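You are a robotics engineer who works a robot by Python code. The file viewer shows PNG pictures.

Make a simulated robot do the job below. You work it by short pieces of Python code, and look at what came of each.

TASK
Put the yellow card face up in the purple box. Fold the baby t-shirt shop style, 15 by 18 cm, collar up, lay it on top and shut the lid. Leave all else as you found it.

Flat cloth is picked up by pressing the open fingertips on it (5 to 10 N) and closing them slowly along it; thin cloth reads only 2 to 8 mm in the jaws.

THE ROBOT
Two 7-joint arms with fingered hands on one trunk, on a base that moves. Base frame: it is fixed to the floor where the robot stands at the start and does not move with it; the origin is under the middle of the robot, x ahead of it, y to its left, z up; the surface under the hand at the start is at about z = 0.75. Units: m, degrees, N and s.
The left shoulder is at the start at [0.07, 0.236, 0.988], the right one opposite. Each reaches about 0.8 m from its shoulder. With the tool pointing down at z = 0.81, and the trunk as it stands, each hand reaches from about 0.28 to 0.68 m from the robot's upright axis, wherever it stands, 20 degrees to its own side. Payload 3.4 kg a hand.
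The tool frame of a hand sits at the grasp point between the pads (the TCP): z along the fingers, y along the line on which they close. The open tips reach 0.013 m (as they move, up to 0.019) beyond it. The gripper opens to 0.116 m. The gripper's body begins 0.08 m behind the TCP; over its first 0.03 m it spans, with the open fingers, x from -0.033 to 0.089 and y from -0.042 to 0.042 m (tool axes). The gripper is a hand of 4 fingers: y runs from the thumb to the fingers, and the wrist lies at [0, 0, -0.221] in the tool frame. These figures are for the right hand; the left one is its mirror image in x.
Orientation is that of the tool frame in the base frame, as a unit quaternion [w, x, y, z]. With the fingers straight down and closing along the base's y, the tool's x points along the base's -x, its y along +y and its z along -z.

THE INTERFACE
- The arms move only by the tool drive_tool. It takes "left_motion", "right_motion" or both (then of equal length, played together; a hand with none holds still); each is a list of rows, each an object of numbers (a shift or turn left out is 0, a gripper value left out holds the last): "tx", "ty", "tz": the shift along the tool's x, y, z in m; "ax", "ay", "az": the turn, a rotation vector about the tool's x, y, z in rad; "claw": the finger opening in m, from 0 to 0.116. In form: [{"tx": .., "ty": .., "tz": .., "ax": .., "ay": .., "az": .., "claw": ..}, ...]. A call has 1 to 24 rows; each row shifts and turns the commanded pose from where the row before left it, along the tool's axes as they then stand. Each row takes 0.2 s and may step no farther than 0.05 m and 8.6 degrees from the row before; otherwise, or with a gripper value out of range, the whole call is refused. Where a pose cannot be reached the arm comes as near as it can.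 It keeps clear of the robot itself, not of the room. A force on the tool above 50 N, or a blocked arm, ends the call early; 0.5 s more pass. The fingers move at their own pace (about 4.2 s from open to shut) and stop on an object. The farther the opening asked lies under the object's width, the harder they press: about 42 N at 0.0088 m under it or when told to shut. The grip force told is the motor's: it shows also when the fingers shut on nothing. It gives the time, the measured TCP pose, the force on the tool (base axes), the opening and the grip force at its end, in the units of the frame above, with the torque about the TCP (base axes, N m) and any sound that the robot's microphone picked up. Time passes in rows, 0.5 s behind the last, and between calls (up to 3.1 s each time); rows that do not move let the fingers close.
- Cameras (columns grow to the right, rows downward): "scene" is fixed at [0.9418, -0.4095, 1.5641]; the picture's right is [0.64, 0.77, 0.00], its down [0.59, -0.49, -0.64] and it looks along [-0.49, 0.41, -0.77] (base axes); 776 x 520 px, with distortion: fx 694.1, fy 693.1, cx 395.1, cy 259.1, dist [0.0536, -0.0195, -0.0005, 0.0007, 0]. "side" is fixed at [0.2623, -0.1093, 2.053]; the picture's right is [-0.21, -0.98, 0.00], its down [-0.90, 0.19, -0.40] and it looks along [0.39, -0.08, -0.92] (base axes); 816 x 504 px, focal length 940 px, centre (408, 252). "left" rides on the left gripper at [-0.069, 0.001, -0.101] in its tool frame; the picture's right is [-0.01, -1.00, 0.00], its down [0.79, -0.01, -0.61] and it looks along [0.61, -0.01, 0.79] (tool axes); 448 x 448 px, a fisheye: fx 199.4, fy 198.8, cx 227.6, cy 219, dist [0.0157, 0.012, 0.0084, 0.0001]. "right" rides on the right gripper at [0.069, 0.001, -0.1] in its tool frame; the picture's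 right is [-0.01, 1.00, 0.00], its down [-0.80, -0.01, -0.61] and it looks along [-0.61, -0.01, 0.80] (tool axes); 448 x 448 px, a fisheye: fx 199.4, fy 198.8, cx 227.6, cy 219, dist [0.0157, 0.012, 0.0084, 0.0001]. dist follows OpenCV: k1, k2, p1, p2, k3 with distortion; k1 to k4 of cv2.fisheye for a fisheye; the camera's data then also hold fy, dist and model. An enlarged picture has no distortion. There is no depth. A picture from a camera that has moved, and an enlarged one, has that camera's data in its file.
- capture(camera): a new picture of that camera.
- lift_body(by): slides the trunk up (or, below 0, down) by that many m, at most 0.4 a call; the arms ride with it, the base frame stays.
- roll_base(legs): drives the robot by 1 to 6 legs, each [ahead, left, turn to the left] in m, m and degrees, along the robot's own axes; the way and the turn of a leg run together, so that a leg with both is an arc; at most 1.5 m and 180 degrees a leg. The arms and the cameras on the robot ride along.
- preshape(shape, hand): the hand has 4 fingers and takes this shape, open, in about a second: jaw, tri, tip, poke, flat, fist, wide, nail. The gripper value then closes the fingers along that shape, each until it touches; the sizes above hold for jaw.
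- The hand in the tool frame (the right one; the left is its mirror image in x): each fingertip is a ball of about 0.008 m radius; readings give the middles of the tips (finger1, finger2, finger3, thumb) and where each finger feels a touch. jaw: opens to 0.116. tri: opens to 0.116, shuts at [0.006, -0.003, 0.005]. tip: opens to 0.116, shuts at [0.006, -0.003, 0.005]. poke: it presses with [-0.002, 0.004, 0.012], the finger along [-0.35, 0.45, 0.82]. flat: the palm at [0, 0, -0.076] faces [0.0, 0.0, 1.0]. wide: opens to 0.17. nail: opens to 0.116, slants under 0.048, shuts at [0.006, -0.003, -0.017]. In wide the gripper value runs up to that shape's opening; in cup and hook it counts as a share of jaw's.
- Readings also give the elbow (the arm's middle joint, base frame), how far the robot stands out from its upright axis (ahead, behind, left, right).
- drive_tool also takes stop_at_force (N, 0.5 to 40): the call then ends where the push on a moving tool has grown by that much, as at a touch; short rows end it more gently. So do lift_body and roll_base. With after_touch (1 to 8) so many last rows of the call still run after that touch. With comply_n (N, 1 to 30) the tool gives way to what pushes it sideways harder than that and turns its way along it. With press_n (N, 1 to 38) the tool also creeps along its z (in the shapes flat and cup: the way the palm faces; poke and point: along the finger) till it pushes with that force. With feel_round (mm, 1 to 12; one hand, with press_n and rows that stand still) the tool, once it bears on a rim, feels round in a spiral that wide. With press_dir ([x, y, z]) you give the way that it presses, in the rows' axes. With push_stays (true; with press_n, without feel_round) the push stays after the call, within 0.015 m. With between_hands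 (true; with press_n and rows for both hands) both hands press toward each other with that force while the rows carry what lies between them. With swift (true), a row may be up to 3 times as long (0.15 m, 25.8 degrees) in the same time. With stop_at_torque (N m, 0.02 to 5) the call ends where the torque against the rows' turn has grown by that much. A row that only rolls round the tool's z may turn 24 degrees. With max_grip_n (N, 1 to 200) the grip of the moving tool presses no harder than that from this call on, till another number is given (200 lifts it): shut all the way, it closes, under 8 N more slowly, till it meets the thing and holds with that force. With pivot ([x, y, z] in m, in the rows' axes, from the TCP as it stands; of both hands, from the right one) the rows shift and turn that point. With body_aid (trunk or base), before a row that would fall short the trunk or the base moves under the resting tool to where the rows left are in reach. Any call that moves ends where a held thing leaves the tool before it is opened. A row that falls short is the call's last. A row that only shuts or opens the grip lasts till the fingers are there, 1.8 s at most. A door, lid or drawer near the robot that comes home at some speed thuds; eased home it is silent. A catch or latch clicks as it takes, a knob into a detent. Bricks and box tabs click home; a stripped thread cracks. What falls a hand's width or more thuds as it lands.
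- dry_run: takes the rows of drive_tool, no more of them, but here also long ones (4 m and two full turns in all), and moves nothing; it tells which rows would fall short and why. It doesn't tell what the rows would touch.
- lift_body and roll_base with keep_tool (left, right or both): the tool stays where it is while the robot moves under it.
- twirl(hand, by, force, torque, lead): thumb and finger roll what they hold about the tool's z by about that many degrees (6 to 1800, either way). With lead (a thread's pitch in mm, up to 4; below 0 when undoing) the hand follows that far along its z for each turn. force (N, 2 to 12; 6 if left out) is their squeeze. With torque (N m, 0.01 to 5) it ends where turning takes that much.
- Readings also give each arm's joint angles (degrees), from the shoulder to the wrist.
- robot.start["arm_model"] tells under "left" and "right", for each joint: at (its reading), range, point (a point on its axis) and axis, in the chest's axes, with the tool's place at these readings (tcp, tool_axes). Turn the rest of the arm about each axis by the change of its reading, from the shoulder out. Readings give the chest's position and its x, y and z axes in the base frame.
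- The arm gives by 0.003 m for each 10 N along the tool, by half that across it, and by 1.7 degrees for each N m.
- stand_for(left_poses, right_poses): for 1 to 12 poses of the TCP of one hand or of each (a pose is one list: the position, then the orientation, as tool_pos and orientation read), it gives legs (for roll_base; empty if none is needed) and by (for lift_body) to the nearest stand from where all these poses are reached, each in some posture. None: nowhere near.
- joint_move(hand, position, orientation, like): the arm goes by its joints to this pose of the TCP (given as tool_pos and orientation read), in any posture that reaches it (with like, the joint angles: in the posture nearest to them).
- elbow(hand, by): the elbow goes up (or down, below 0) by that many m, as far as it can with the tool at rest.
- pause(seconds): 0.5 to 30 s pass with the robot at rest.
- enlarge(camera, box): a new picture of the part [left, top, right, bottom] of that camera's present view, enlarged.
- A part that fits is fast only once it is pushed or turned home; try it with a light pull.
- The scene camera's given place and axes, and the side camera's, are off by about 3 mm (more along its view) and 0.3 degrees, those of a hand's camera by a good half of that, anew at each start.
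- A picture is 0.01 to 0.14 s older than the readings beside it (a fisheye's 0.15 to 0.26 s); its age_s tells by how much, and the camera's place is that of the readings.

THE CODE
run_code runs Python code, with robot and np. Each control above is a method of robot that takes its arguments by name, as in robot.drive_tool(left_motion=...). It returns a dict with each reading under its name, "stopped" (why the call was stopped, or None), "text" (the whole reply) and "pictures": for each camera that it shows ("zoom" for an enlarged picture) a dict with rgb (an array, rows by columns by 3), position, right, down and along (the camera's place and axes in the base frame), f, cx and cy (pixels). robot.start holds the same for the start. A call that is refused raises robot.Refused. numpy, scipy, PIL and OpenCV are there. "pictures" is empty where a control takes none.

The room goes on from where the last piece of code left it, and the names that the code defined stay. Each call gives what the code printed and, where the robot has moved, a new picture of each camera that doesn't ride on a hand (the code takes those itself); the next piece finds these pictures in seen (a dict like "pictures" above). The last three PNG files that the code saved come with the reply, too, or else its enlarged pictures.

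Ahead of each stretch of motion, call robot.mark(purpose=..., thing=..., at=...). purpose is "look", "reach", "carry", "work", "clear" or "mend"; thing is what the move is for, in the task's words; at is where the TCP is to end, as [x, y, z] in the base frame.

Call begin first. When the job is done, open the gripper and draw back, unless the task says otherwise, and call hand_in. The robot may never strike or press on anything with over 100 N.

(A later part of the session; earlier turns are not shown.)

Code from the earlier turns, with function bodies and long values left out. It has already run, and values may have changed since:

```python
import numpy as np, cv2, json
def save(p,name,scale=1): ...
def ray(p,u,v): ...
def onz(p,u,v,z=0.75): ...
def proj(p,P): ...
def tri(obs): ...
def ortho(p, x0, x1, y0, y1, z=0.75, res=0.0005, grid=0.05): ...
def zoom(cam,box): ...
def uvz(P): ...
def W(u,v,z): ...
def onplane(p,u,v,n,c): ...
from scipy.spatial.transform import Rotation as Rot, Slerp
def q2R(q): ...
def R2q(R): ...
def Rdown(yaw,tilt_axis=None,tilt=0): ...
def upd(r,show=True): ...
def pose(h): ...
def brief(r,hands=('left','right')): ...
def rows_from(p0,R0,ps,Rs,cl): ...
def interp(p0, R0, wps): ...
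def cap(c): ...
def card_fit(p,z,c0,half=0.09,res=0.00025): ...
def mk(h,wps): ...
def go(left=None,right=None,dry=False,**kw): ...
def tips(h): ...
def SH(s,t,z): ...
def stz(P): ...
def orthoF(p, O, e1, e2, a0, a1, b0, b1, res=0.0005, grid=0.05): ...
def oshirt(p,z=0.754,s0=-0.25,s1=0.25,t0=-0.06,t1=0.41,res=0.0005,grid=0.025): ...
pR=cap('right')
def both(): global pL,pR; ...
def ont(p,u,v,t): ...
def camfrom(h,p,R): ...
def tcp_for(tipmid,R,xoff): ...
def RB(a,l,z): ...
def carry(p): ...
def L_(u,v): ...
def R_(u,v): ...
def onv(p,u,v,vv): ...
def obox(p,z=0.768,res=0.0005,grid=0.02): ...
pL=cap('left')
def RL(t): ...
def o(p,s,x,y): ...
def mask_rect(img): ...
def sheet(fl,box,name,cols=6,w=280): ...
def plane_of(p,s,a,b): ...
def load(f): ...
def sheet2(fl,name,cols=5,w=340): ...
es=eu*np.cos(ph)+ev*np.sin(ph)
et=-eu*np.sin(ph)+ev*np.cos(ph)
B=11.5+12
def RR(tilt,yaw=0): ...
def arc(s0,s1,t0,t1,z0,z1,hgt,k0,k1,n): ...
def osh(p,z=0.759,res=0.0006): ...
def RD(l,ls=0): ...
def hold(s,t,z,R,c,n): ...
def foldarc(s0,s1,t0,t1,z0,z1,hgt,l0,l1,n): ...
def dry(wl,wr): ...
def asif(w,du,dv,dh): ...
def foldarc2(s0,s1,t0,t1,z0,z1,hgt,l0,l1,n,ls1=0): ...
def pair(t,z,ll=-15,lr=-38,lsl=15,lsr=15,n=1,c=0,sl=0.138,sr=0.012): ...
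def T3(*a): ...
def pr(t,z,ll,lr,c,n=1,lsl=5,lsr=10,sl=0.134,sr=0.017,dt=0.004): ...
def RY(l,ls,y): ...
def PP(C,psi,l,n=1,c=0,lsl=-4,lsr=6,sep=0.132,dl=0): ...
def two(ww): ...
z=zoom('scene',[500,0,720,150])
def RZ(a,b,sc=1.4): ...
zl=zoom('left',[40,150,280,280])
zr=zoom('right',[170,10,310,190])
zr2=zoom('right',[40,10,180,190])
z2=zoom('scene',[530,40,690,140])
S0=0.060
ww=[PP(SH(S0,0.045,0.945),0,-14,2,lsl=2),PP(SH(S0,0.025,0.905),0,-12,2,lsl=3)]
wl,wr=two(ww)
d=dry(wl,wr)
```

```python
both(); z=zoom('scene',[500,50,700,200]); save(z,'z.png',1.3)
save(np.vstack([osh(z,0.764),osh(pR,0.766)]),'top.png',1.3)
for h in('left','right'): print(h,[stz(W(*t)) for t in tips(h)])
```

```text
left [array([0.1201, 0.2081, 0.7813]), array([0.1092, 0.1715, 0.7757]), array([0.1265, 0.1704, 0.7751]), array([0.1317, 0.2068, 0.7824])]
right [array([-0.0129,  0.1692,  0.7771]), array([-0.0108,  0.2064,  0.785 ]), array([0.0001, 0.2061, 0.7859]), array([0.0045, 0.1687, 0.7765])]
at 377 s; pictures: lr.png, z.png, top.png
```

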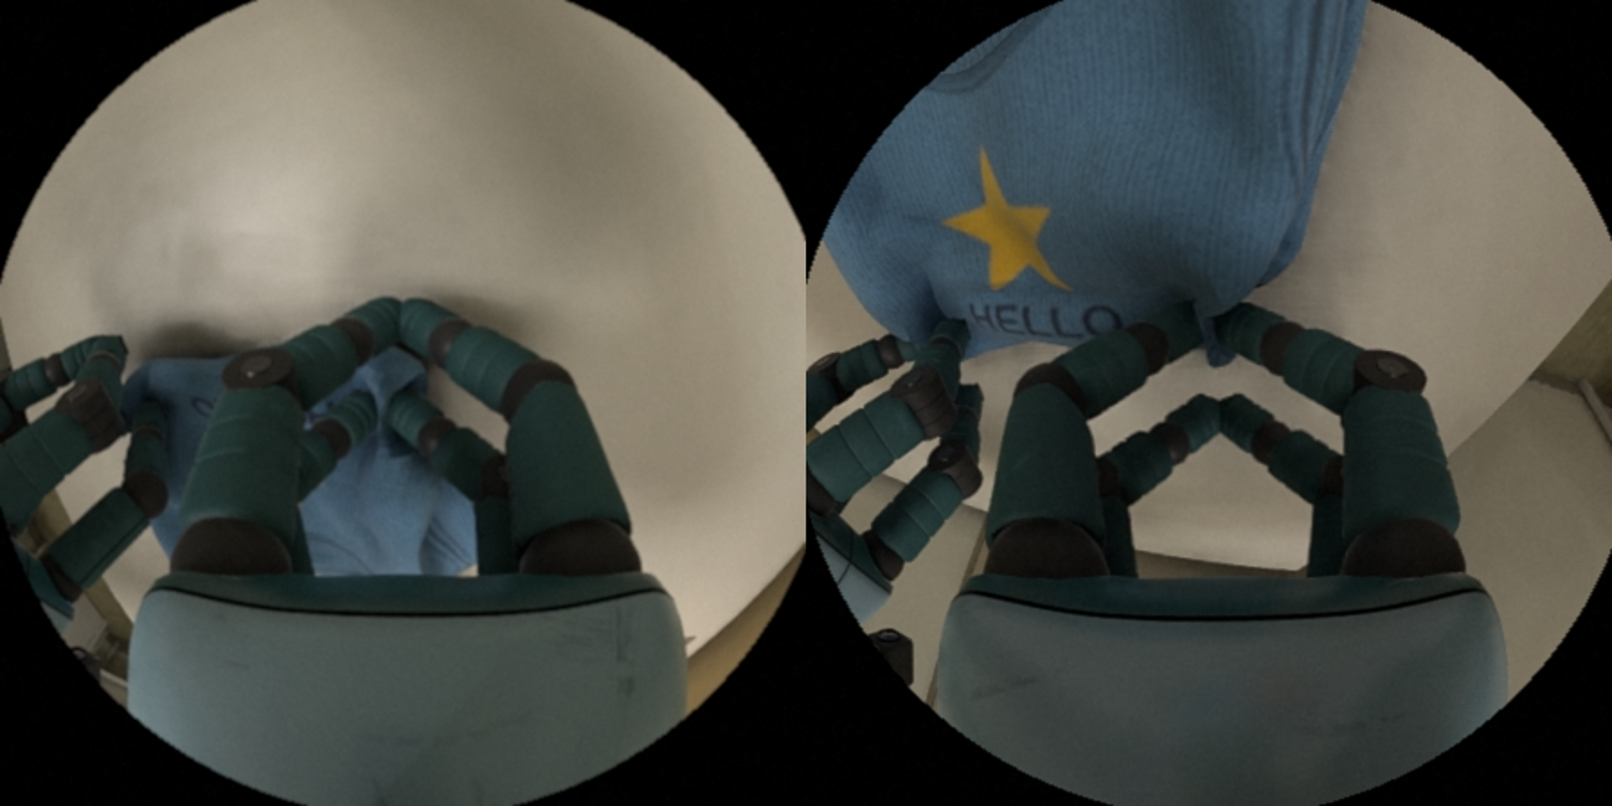

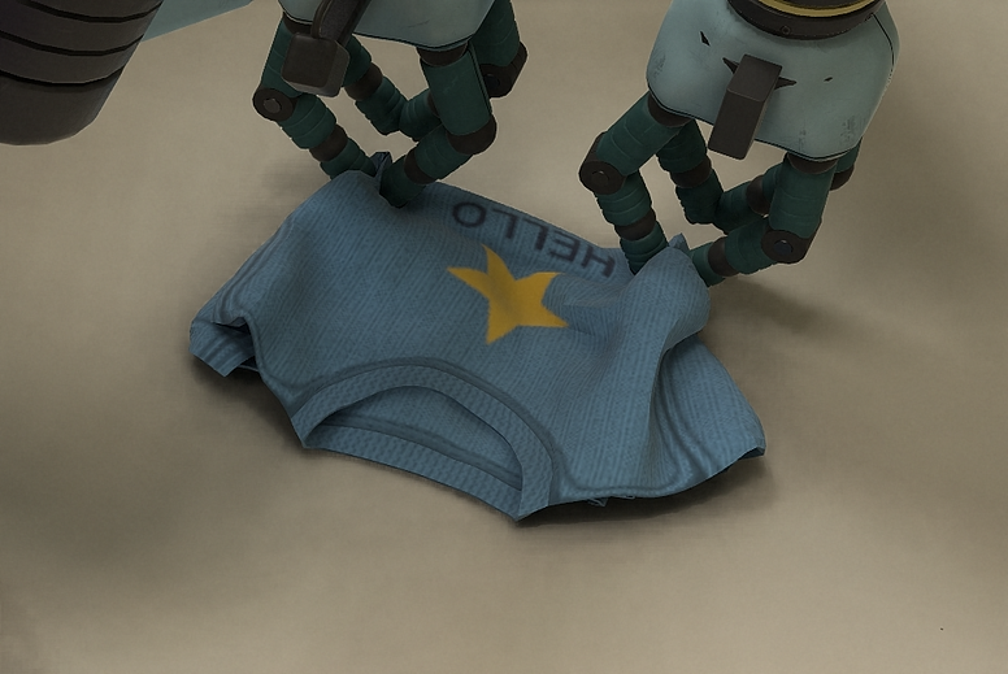

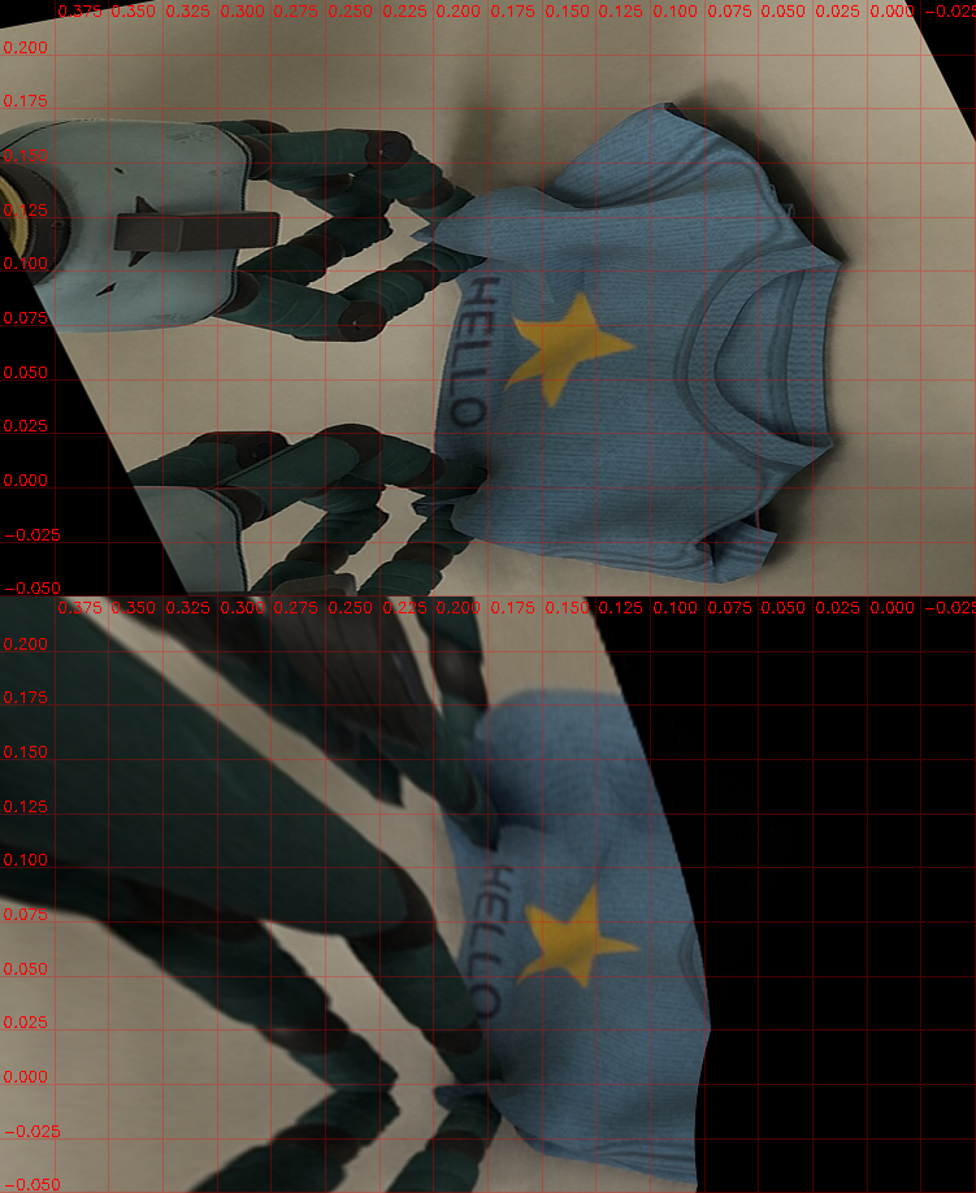

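```python
robot.mark(purpose='clear',thing='baby t-shirt (let go of the fold)',at=[float(x) for x in pose('right')[0]])
rows=[{'claw':0.028}]*3
r=brief(robot.drive_tool(left_motion=rows,right_motion=rows))
```

```text
t 378.2 stopped None | clock: 378.2
  left p [0.4474, 0.5864, 0.7832] uvz [0.5553 0.4854 0.7832] F [0.5, 0.6, 0.0] w 0.0277 g 0.1 q [80.1, 11.4, -101.4, 65.2, -99.3, 84.7, 53.3] elb [0.3362 0.6194 1.087 ]
  right p [0.3252, 0.5322, 0.7826] uvz [0.4248 0.4567 0.7826] F [-0.1, 1.3, 0.4] w 0.0284 g 0.1 q [73.6, 10.1, -98.9, 96.4, -114.2, 68.9, 93.0] elb [0.4367 0.1101 1.058 ]
   left joints allow a turn about the tool's z of: [220.0, -120.0]
   right joints allow a turn about the tool's z of: [110.0, -270.0]
at 378 s; pictures: scene, side
```

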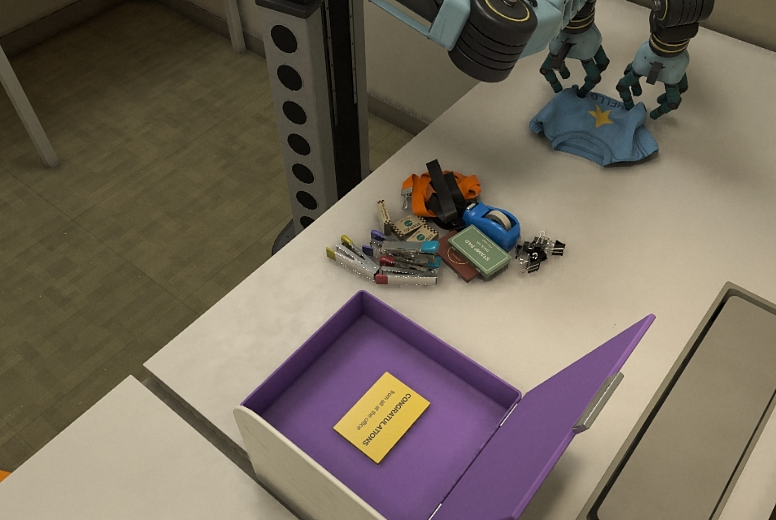

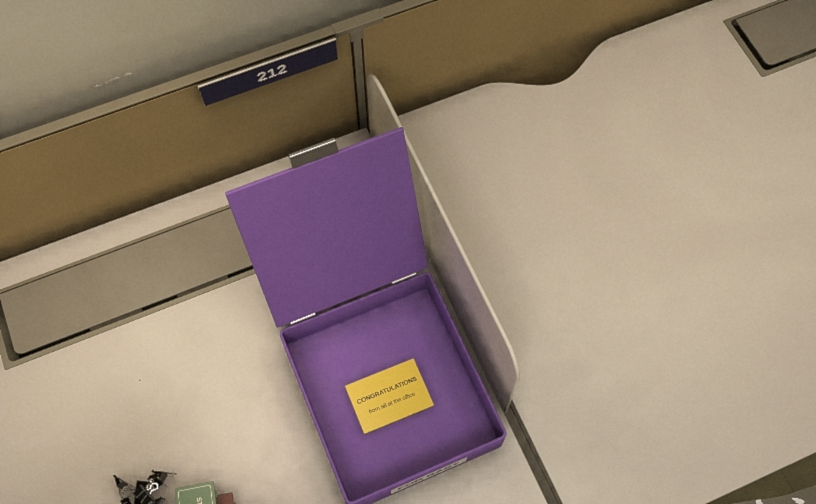

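```python
both(); z=zoom('scene',[520,75,670,180]); save(z,'z.png',1.5)
for h in('left','right'): print(h,[stz(W(*t)) for t in tips(h)])
```

```text
left [array([0.106 , 0.2091, 0.7833]), array([0.104 , 0.1713, 0.7749]), array([0.1479, 0.1692, 0.7737]), array([0.1507, 0.2063, 0.7822])]
right [array([-0.0278,  0.1709,  0.7715]), array([-0.0265,  0.2075,  0.7795]), array([0.0166, 0.205 , 0.7851]), array([0.0155, 0.1689, 0.7762])]
at 380 s; pictures: lr.png, z.png
```

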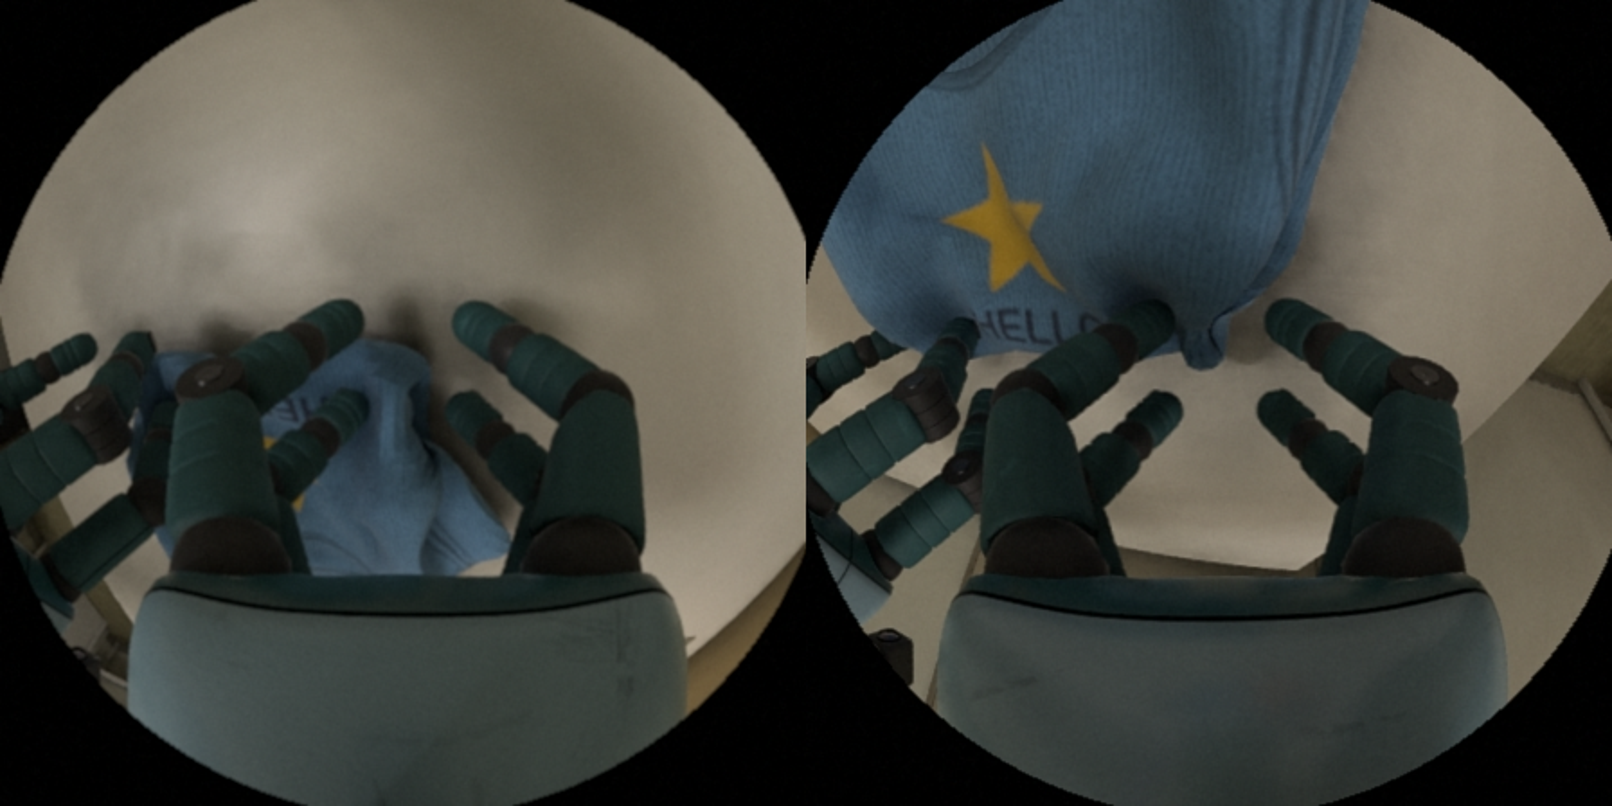

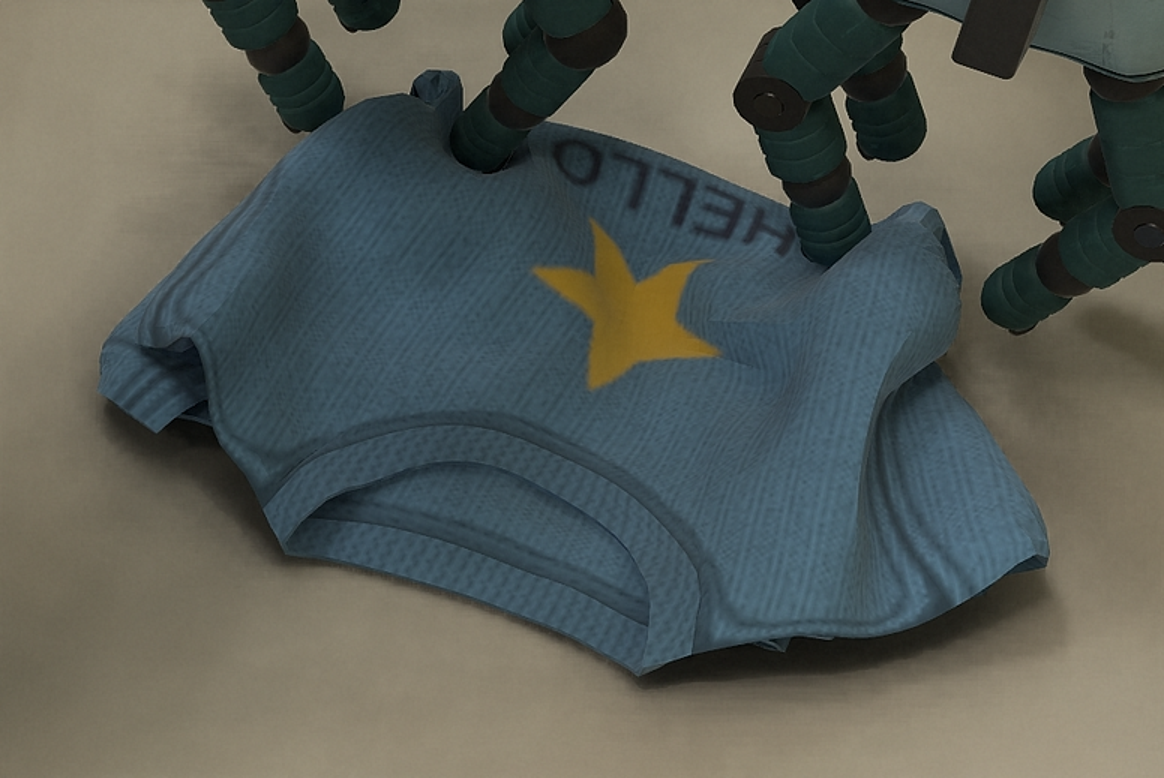

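```python
def RT(l,ls=0,y=0): return Rot.from_rotvec(et*np.radians(-ls)).as_matrix()@Rdown(B+y,es,-l)
def tipc(s,t,z,R,c,n,x=0.0): return (tcp_for(SH(s,t,z),R,x),R,c,n)
CMD={}
wl=[hold(0.126,0.170,0.812,RY(-12,-2,-3),0.028,2),tipc(0.062,0.026,0.812,RT(0),0.014,12)]
wr=[hold(-0.006,0.168,0.812,RY(-12,6,-3),0.028,2),hold(-0.045,-0.095,0.86,RD(-22,10),0.028,12)]
print(dry(wl,wr))
w2=wl+[tipc(0.062,0.026,0.757,RT(0),0.014,2)]
print(dry(w2,None if False else wr+[hold(-0.045,-0.095,0.86,RD(-22,10),0.028,2)]))
```

```text
every row is in reach
every row is in reach
at 383 s; pictures: scene, side
```

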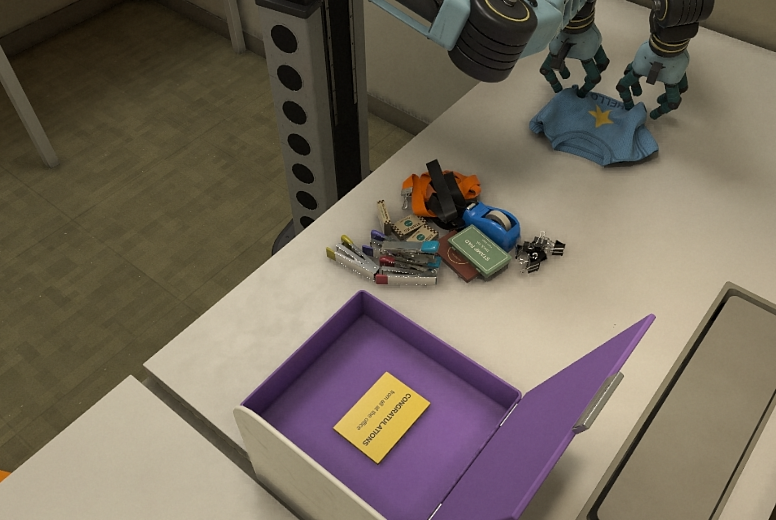

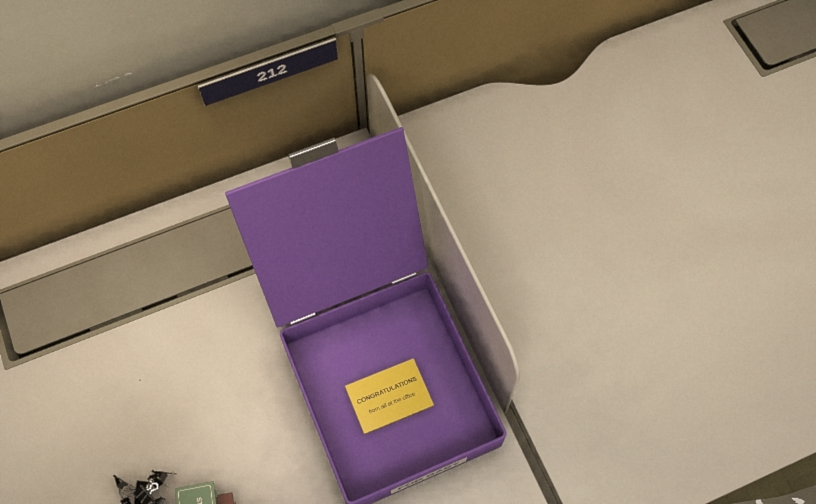

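```python
robot.mark(purpose='mend',thing='baby t-shirt (collar, to open the top half)',at=[float(x) for x in wl[-1][0]])
r=go(left=wl,right=wr)
```

```text
t 386.7 stopped None | clock: 386.7
  left p [0.4527, 0.4104, 0.8171] uvz [0.5254 0.3119 0.8171] F [-0.3, 0.6, -0.4] w 0.013 g 0.2 q [81.4, -1.9, -97.8, 69.0, -95.6, 80.0, -17.8] elb [0.35   0.5564 1.095 ]
  right p [0.3952, 0.2707, 0.8713] uvz [0.4412 0.1865 0.8713] F [0.3, 1.3, 0.8] w 0.0284 g 0.1 q [77.8, 82.5, -92.9, 139.6, -98.4, 57.7, 54.4] elb [ 0.2914 -0.1726  1.125 ]
   left joints allow a turn about the tool's z of: [150.0, -190.0]
   right joints allow a turn about the tool's z of: [110.0, -220.0]
at 387 s; pictures: scene, side
```

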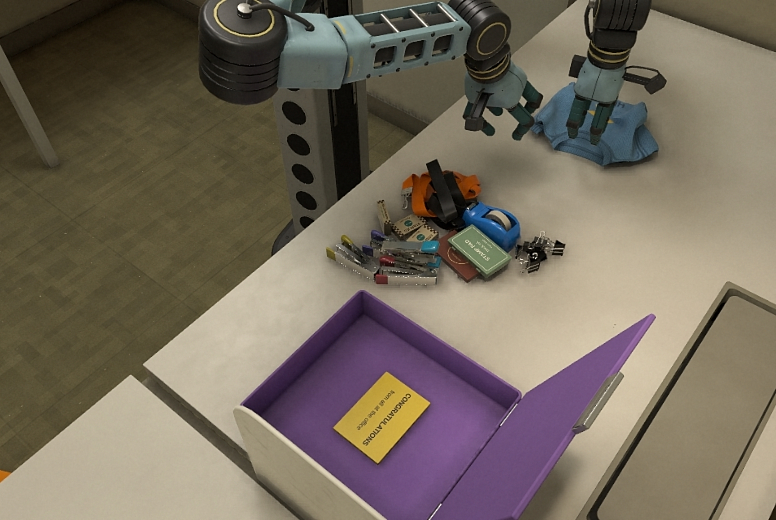

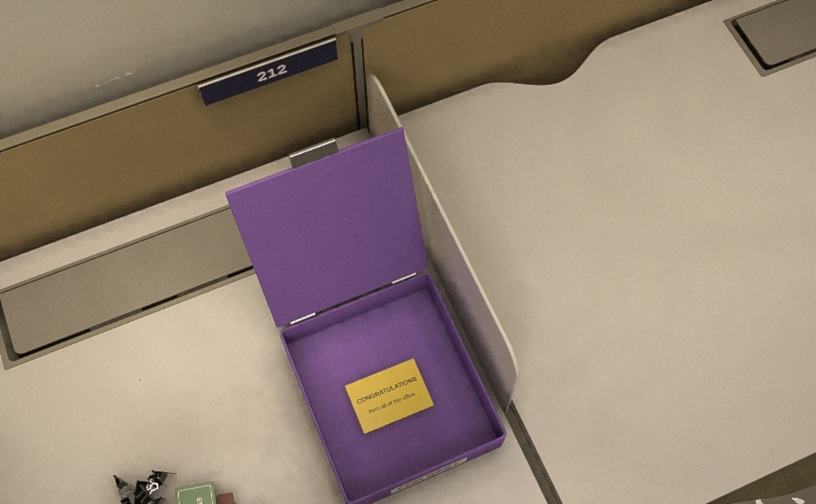

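```python
both(); z=zoom('scene',[520,75,670,180]); save(z,'z.png',1.3)
save(np.vstack([osh(pL,0.758),osh(pR,0.758)]),'top.png',1.3)
for h in('left','right'): print(h,[stz(W(*t)) for t in tips(h)])
```

```text
left [array([0.081 , 0.0396, 0.8125]), array([0.0422, 0.0395, 0.8121]), array([0.043 , 0.0095, 0.8118]), array([0.0811, 0.0092, 0.8125])]
right [array([-0.0655, -0.0961,  0.8558]), array([-0.0692, -0.0616,  0.8703]), array([-0.0253, -0.0618,  0.8788]), array([-0.0227, -0.0957,  0.8637])]
at 387 s; pictures: lr.png, z.png, top.png
```

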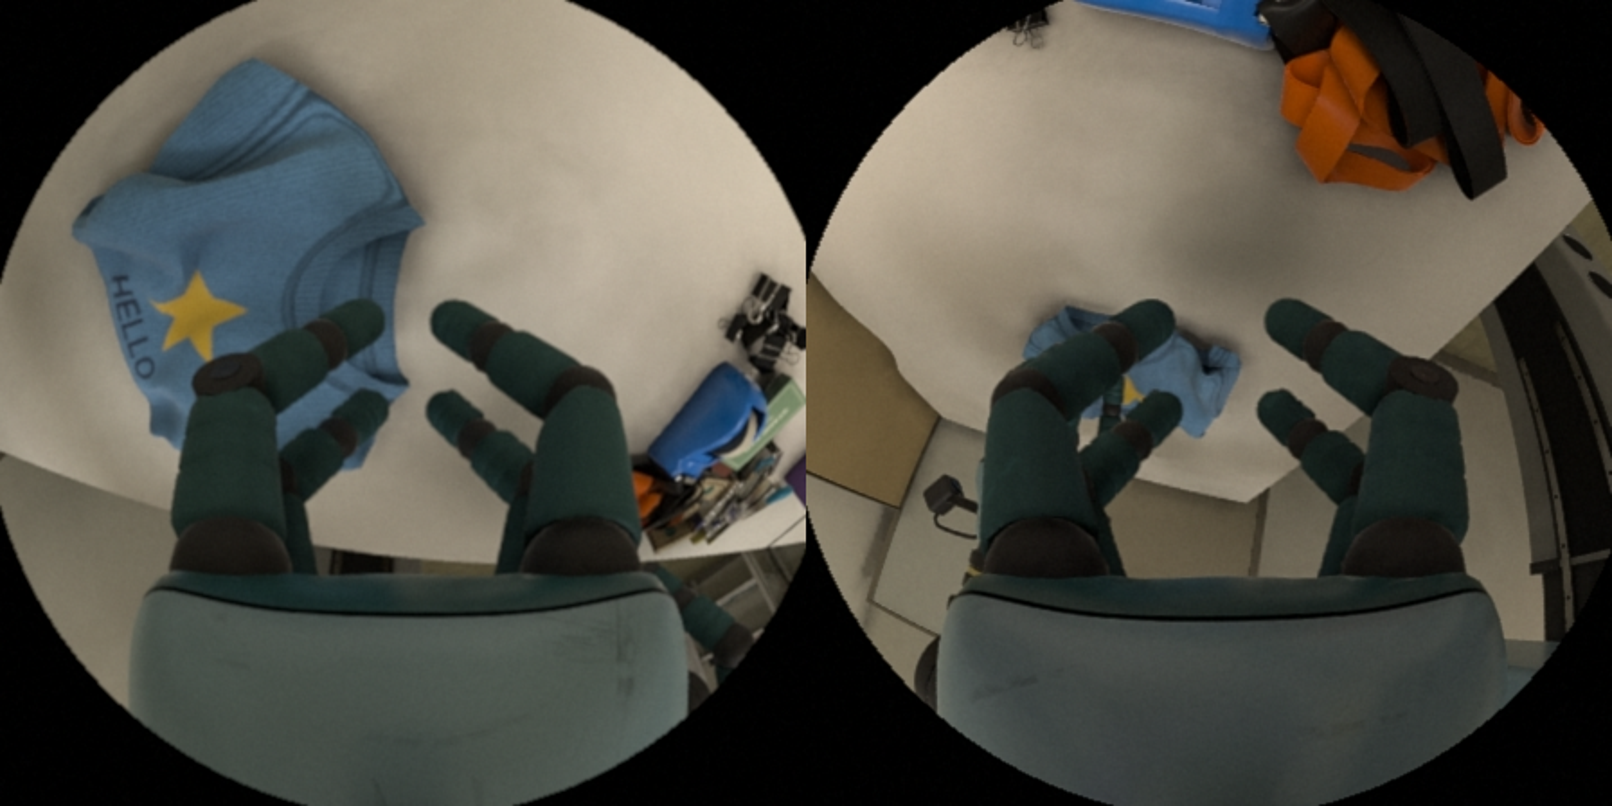

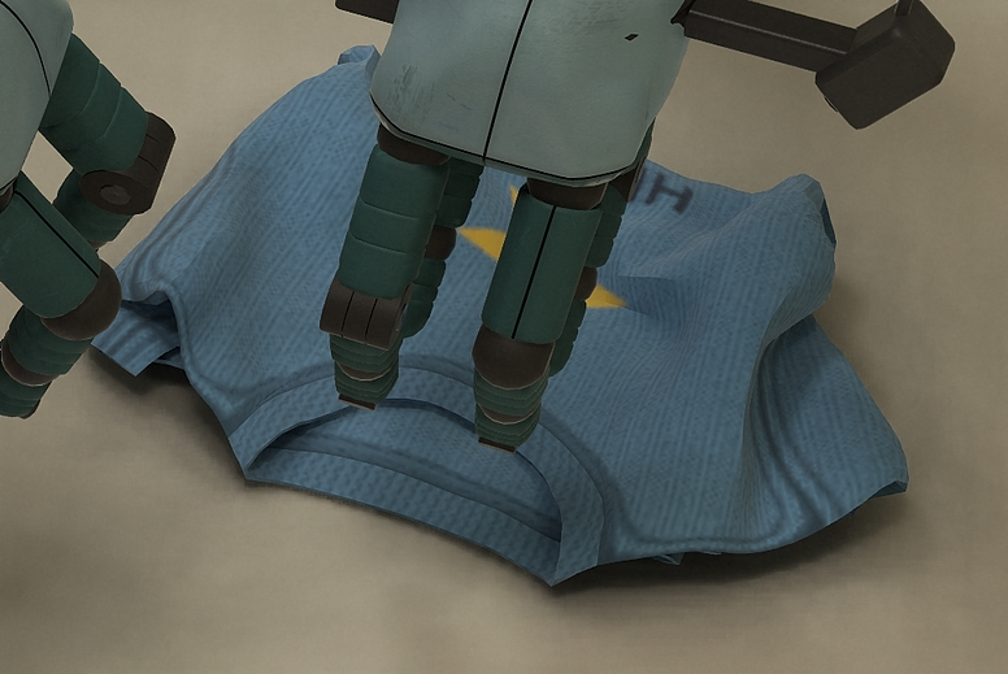

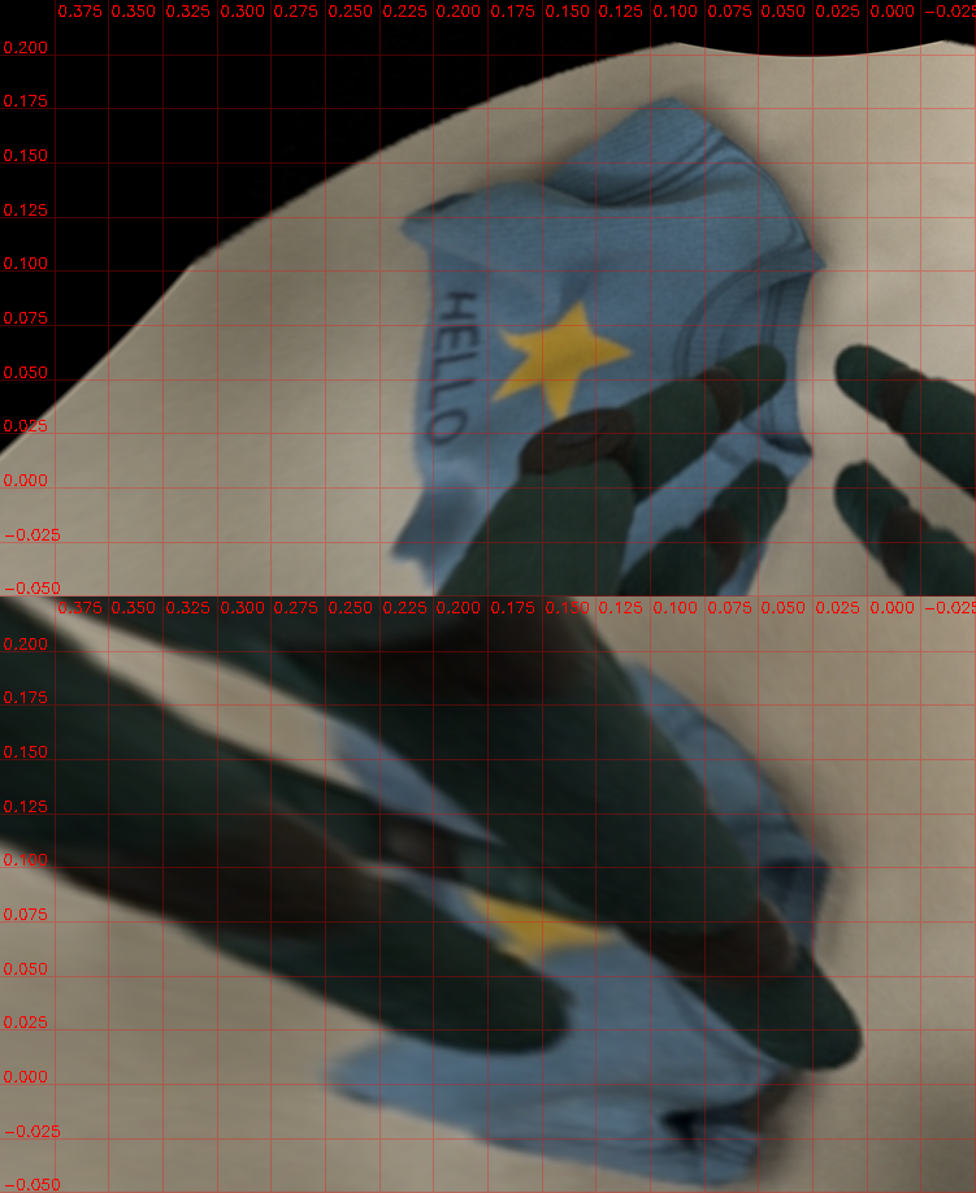

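```python
wl=[tipc(0.060,0.0405,0.778,RT(0),0.020,2)]
robot.mark(purpose='mend',thing='baby t-shirt (pinch the collar)',at=[float(x) for x in tipc(0.060,0.04,0.76,RT(0),0,1)[0]])
r=go(left=wl)
r=go(left=[tipc(0.060,0.0405,0.755,RT(0),0.020,3)],stop_at_force=5)
print([stz(W(*t)) for t in tips('left')])
rows=[{'claw':0.020}]*2+[{'claw':c} for c in(0.016,0.012,0.008,0.004,0.0,0.0,0.0)]
r=brief(robot.drive_tool(left_motion=rows,press_n=6,max_grip_n=16),['left']); CMD={}
print([stz(W(*t)) for t in tips('left')])
```

```text
t 388.3 stopped None | clock: 388.3
  left p [0.4449, 0.4238, 0.7832] uvz [0.5205 0.3266 0.7832] F [0.2, 0.3, -0.4] w 0.0187 g 0.1 q [78.5, 0.3, -100.2, 70.1, -97.7, 76.6, -18.0] elb [0.3461 0.5674 1.08  ]
   left joints allow a turn about the tool's z of: [150.0, -190.0]
t 389.9 stopped stopped in row 3 (left hand): the force on the tool changed by as much as was asked; the commanded pose now lies on the row's line, as far along as the tool got | clock: 389.9
  left p [0.4451, 0.4244, 0.767] uvz [0.5208 0.3271 0.767 ] F [0.2, 0.2, 1.7] w 0.0191 g 0.0 q [76.8, -0.5, -101.2, 68.1, -98.6, 75.1, -18.8] elb [0.3441 0.5627 1.072 ]
   left joints allow a turn about the tool's z of: [150.0, -190.0]
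   stopped in row 3 (left hand): the force on the tool changed by as much as was asked; the commanded pose now lies on the row's line, as far along as the tool got
[array([0.0791, 0.0582, 0.7614]), array([0.0414, 0.0587, 0.7617]), array([0.0419, 0.0221, 0.7621]), array([0.0796, 0.023 , 0.7619])]
t 392.8 stopped None | clock: 392.8
  left p [0.4451, 0.4246, 0.7636] uvz [0.5208 0.3273 0.7636] F [-1.3, 0.7, 6.1] w 0.0058 g 15.6 q [76.4, -0.7, -101.4, 67.4, -98.7, 74.8, -19.2] elb [0.3439 0.5617 1.07  ]
   left joints allow a turn about the tool's z of: [150.0, -190.0]
[array([0.0796, 0.0464, 0.7628]), array([0.0426, 0.0468, 0.7617]), array([0.0426, 0.0336, 0.7612]), array([0.0799, 0.0348, 0.7612])]
at 393 s; pictures: scene, side
```

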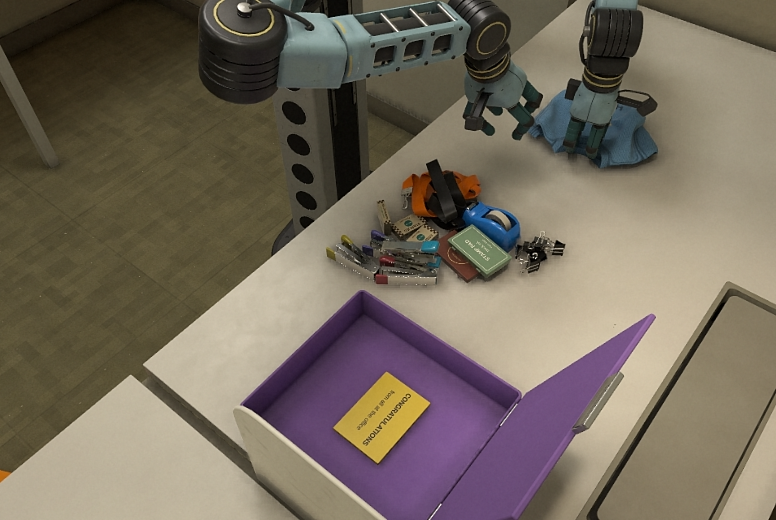

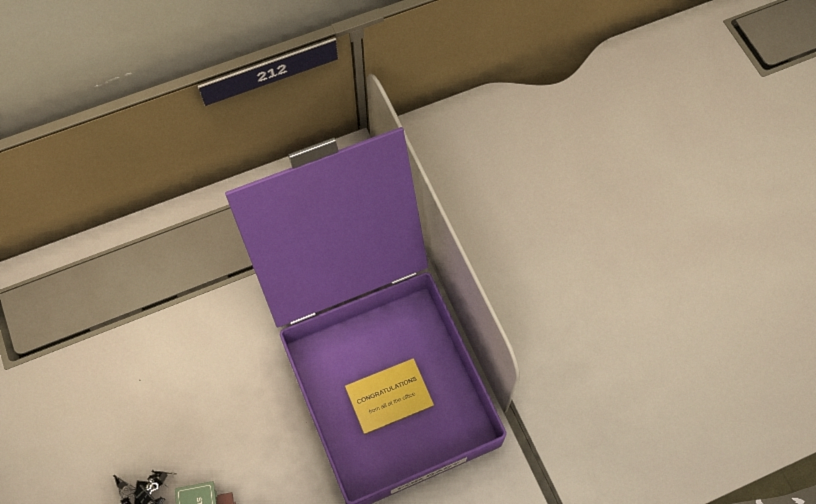

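```python
both(); z=zoom('scene',[520,75,670,180]); save(z,'z.png',1.3)
```

```text
at 393 s; pictures: lr.png, z.png
```

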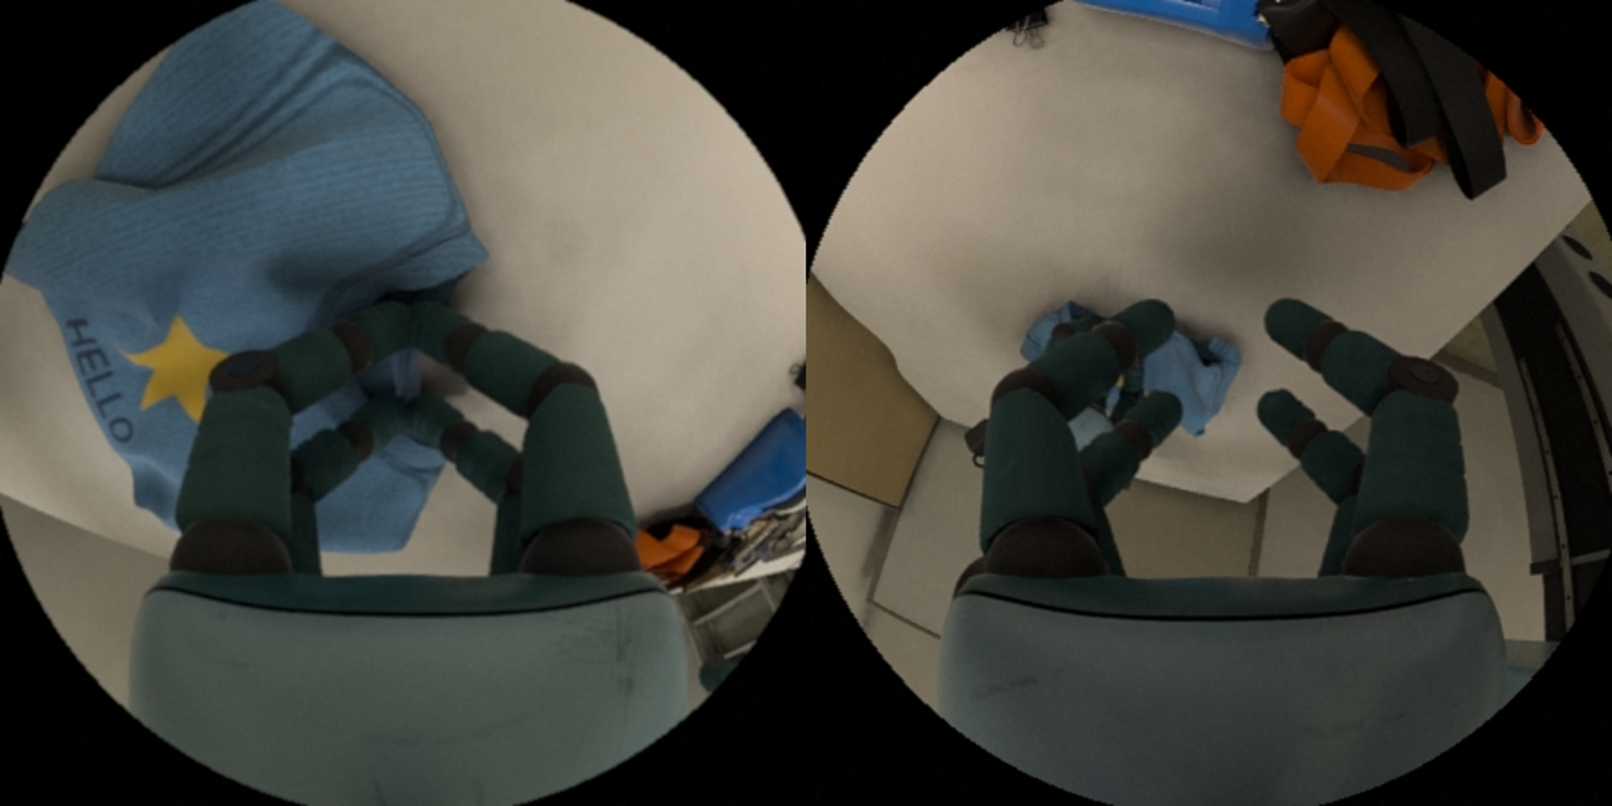

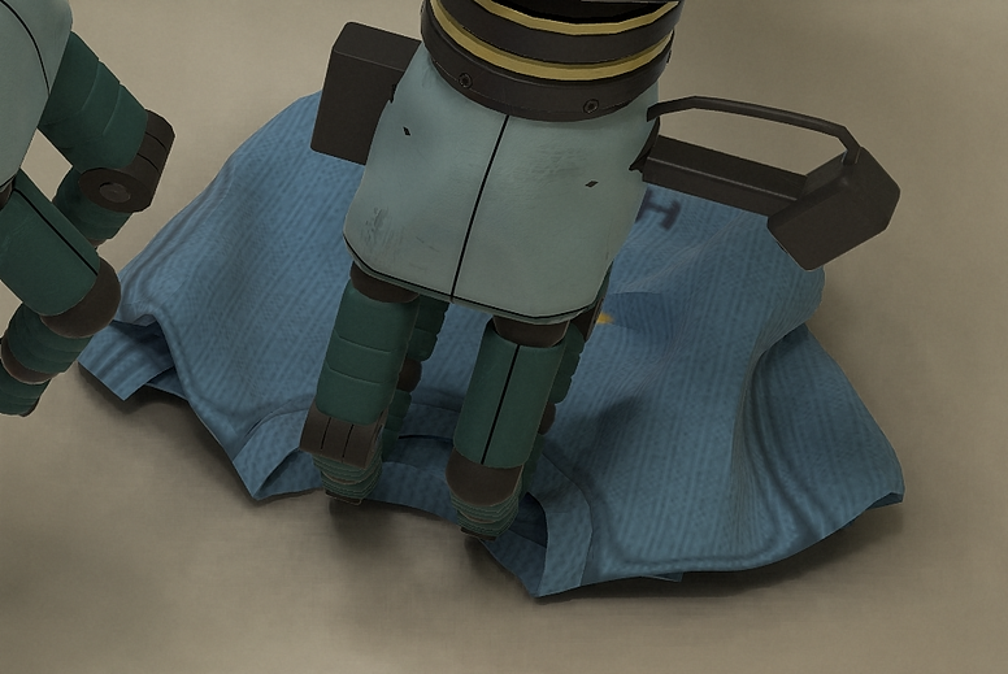

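```python
wl=[tipc(0.060,0.042,0.785,RT(0),0,1),tipc(0.060,0.055,0.82,RT(3),0,1),tipc(0.060,0.08,0.855,RT(6),0,1)]
robot.mark(purpose='mend',thing='baby t-shirt (open the top half)',at=[float(x) for x in tipc(0.06,0.345,0.775,RT(25),0,1)[0]])
r=go(left=wl)
```

```text
t 393.9 stopped stopped in row 3 (left hand): the held thing left the tool; the commanded pose is now the measured one | clock: 393.9
  left p [0.4303, 0.4562, 0.8503] uvz [0.5126 0.3613 0.8503] F [-0.2, -0.1, -1.1] w 0.0 g 4.0 q [84.0, 14.4, -94.8, 86.9, -94.0, 78.1, -16.9] elb [0.3348 0.633  1.109 ]
   left joints allow a turn about the tool's z of: [150.0, -190.0]
   stopped in row 3 (left hand): the held thing left the tool; the commanded pose is now the measured one
at 394 s; pictures: scene, side
```

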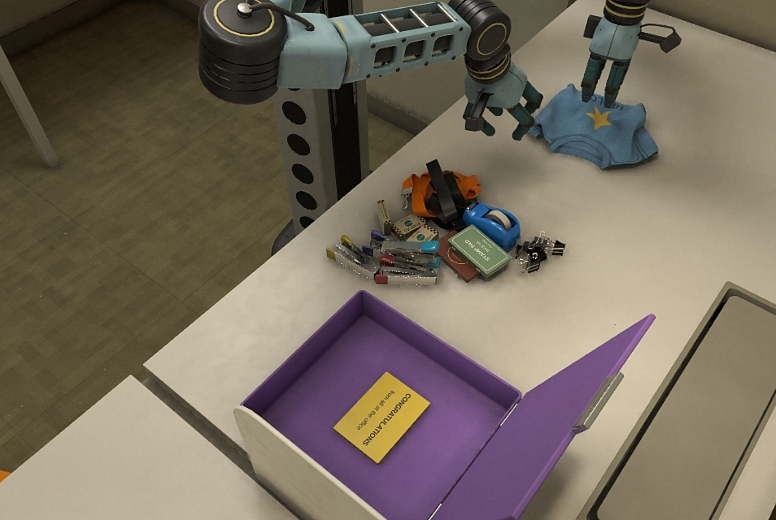

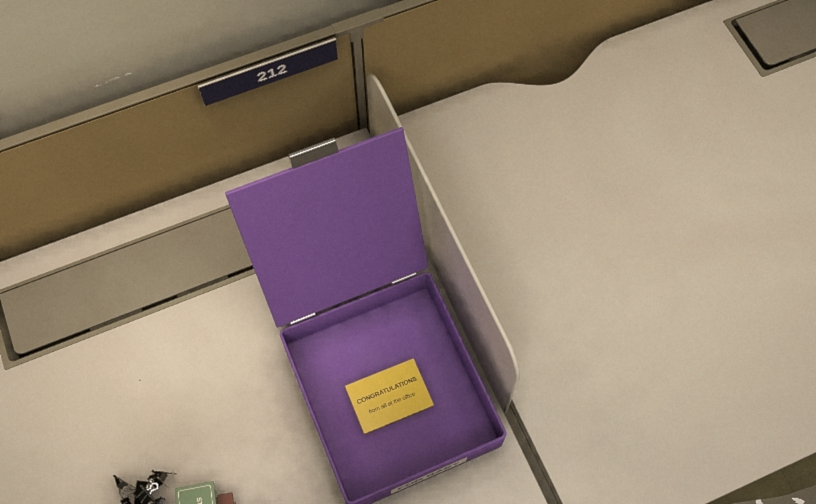

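```python
both(); z=zoom('scene',[510,50,690,190]); save(z,'z.png',1.4)
```

```text
at 394 s; pictures: lr.png, z.png
```

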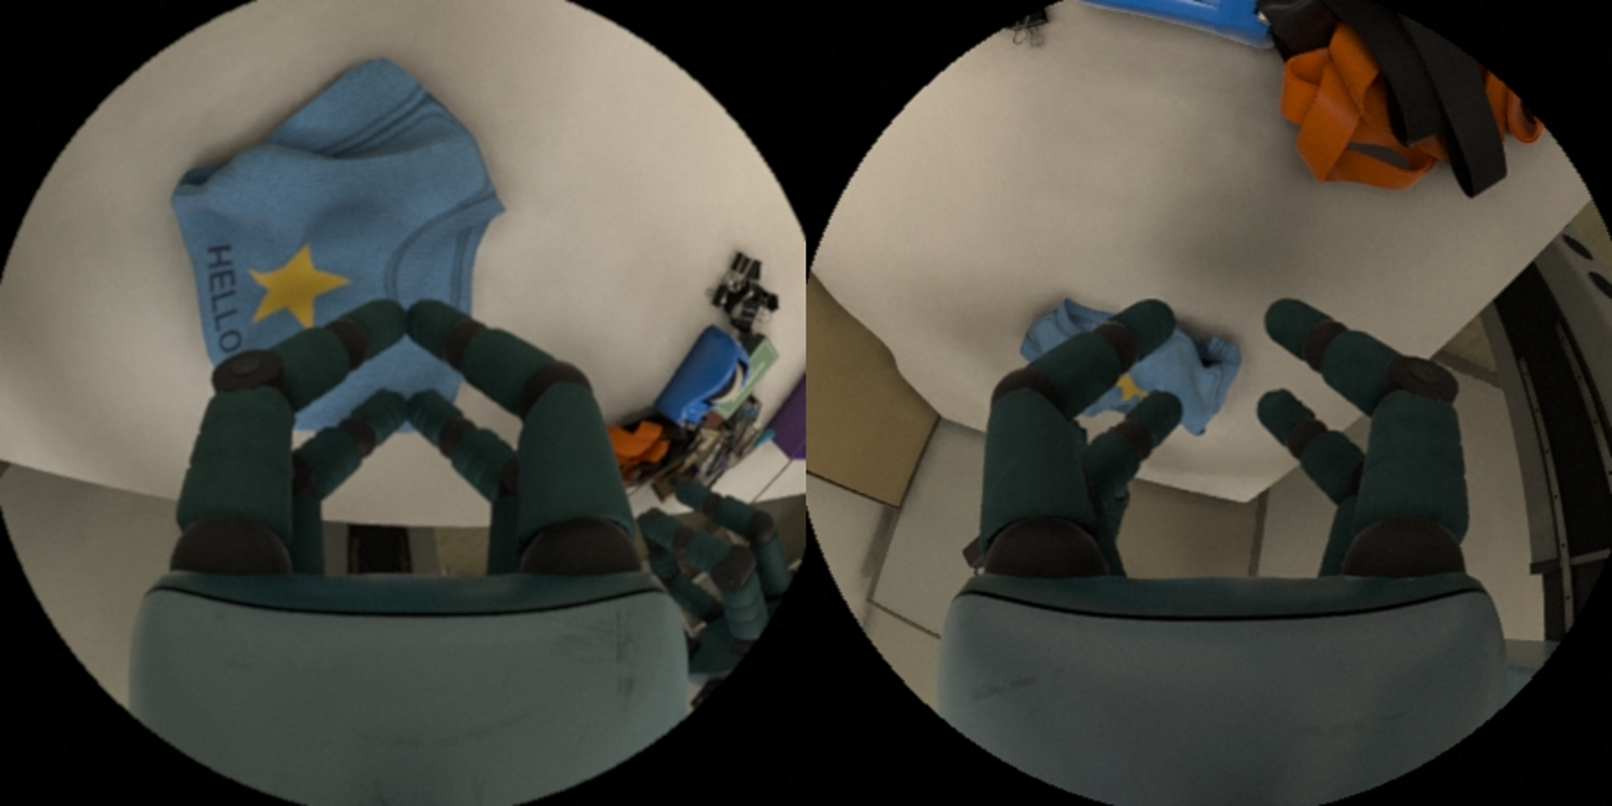

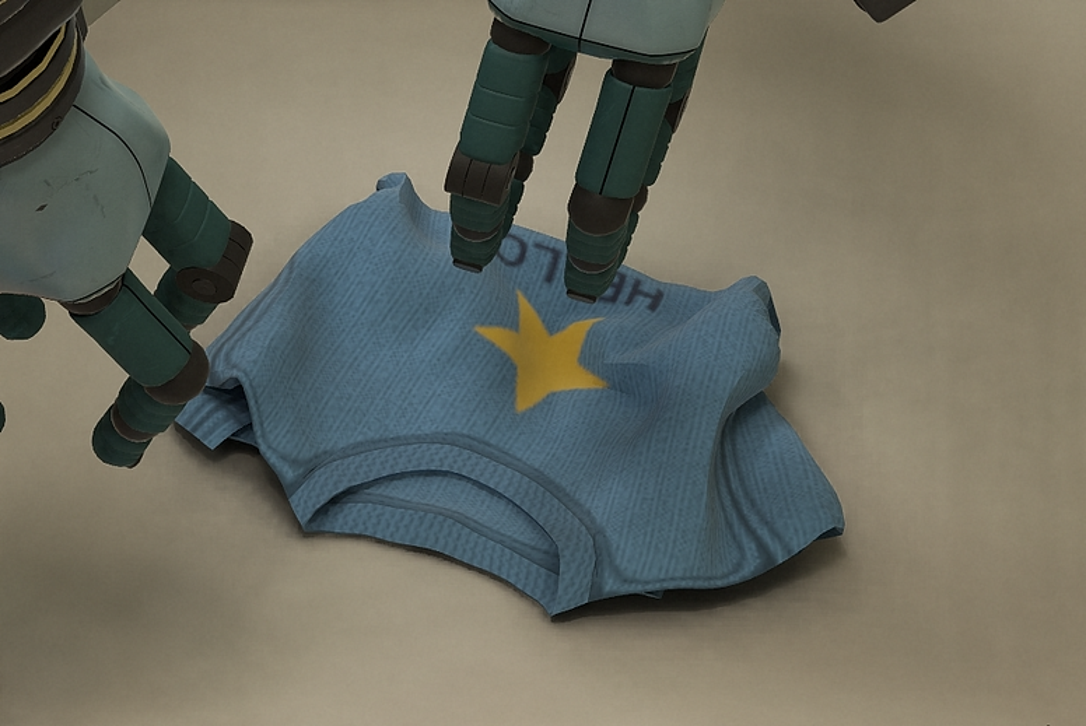

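```python
save(np.vstack([osh(pL,0.757),osh(z,0.757)]),'top.png',1.3)
```

```text
at 394 s; pictures: top.png
```

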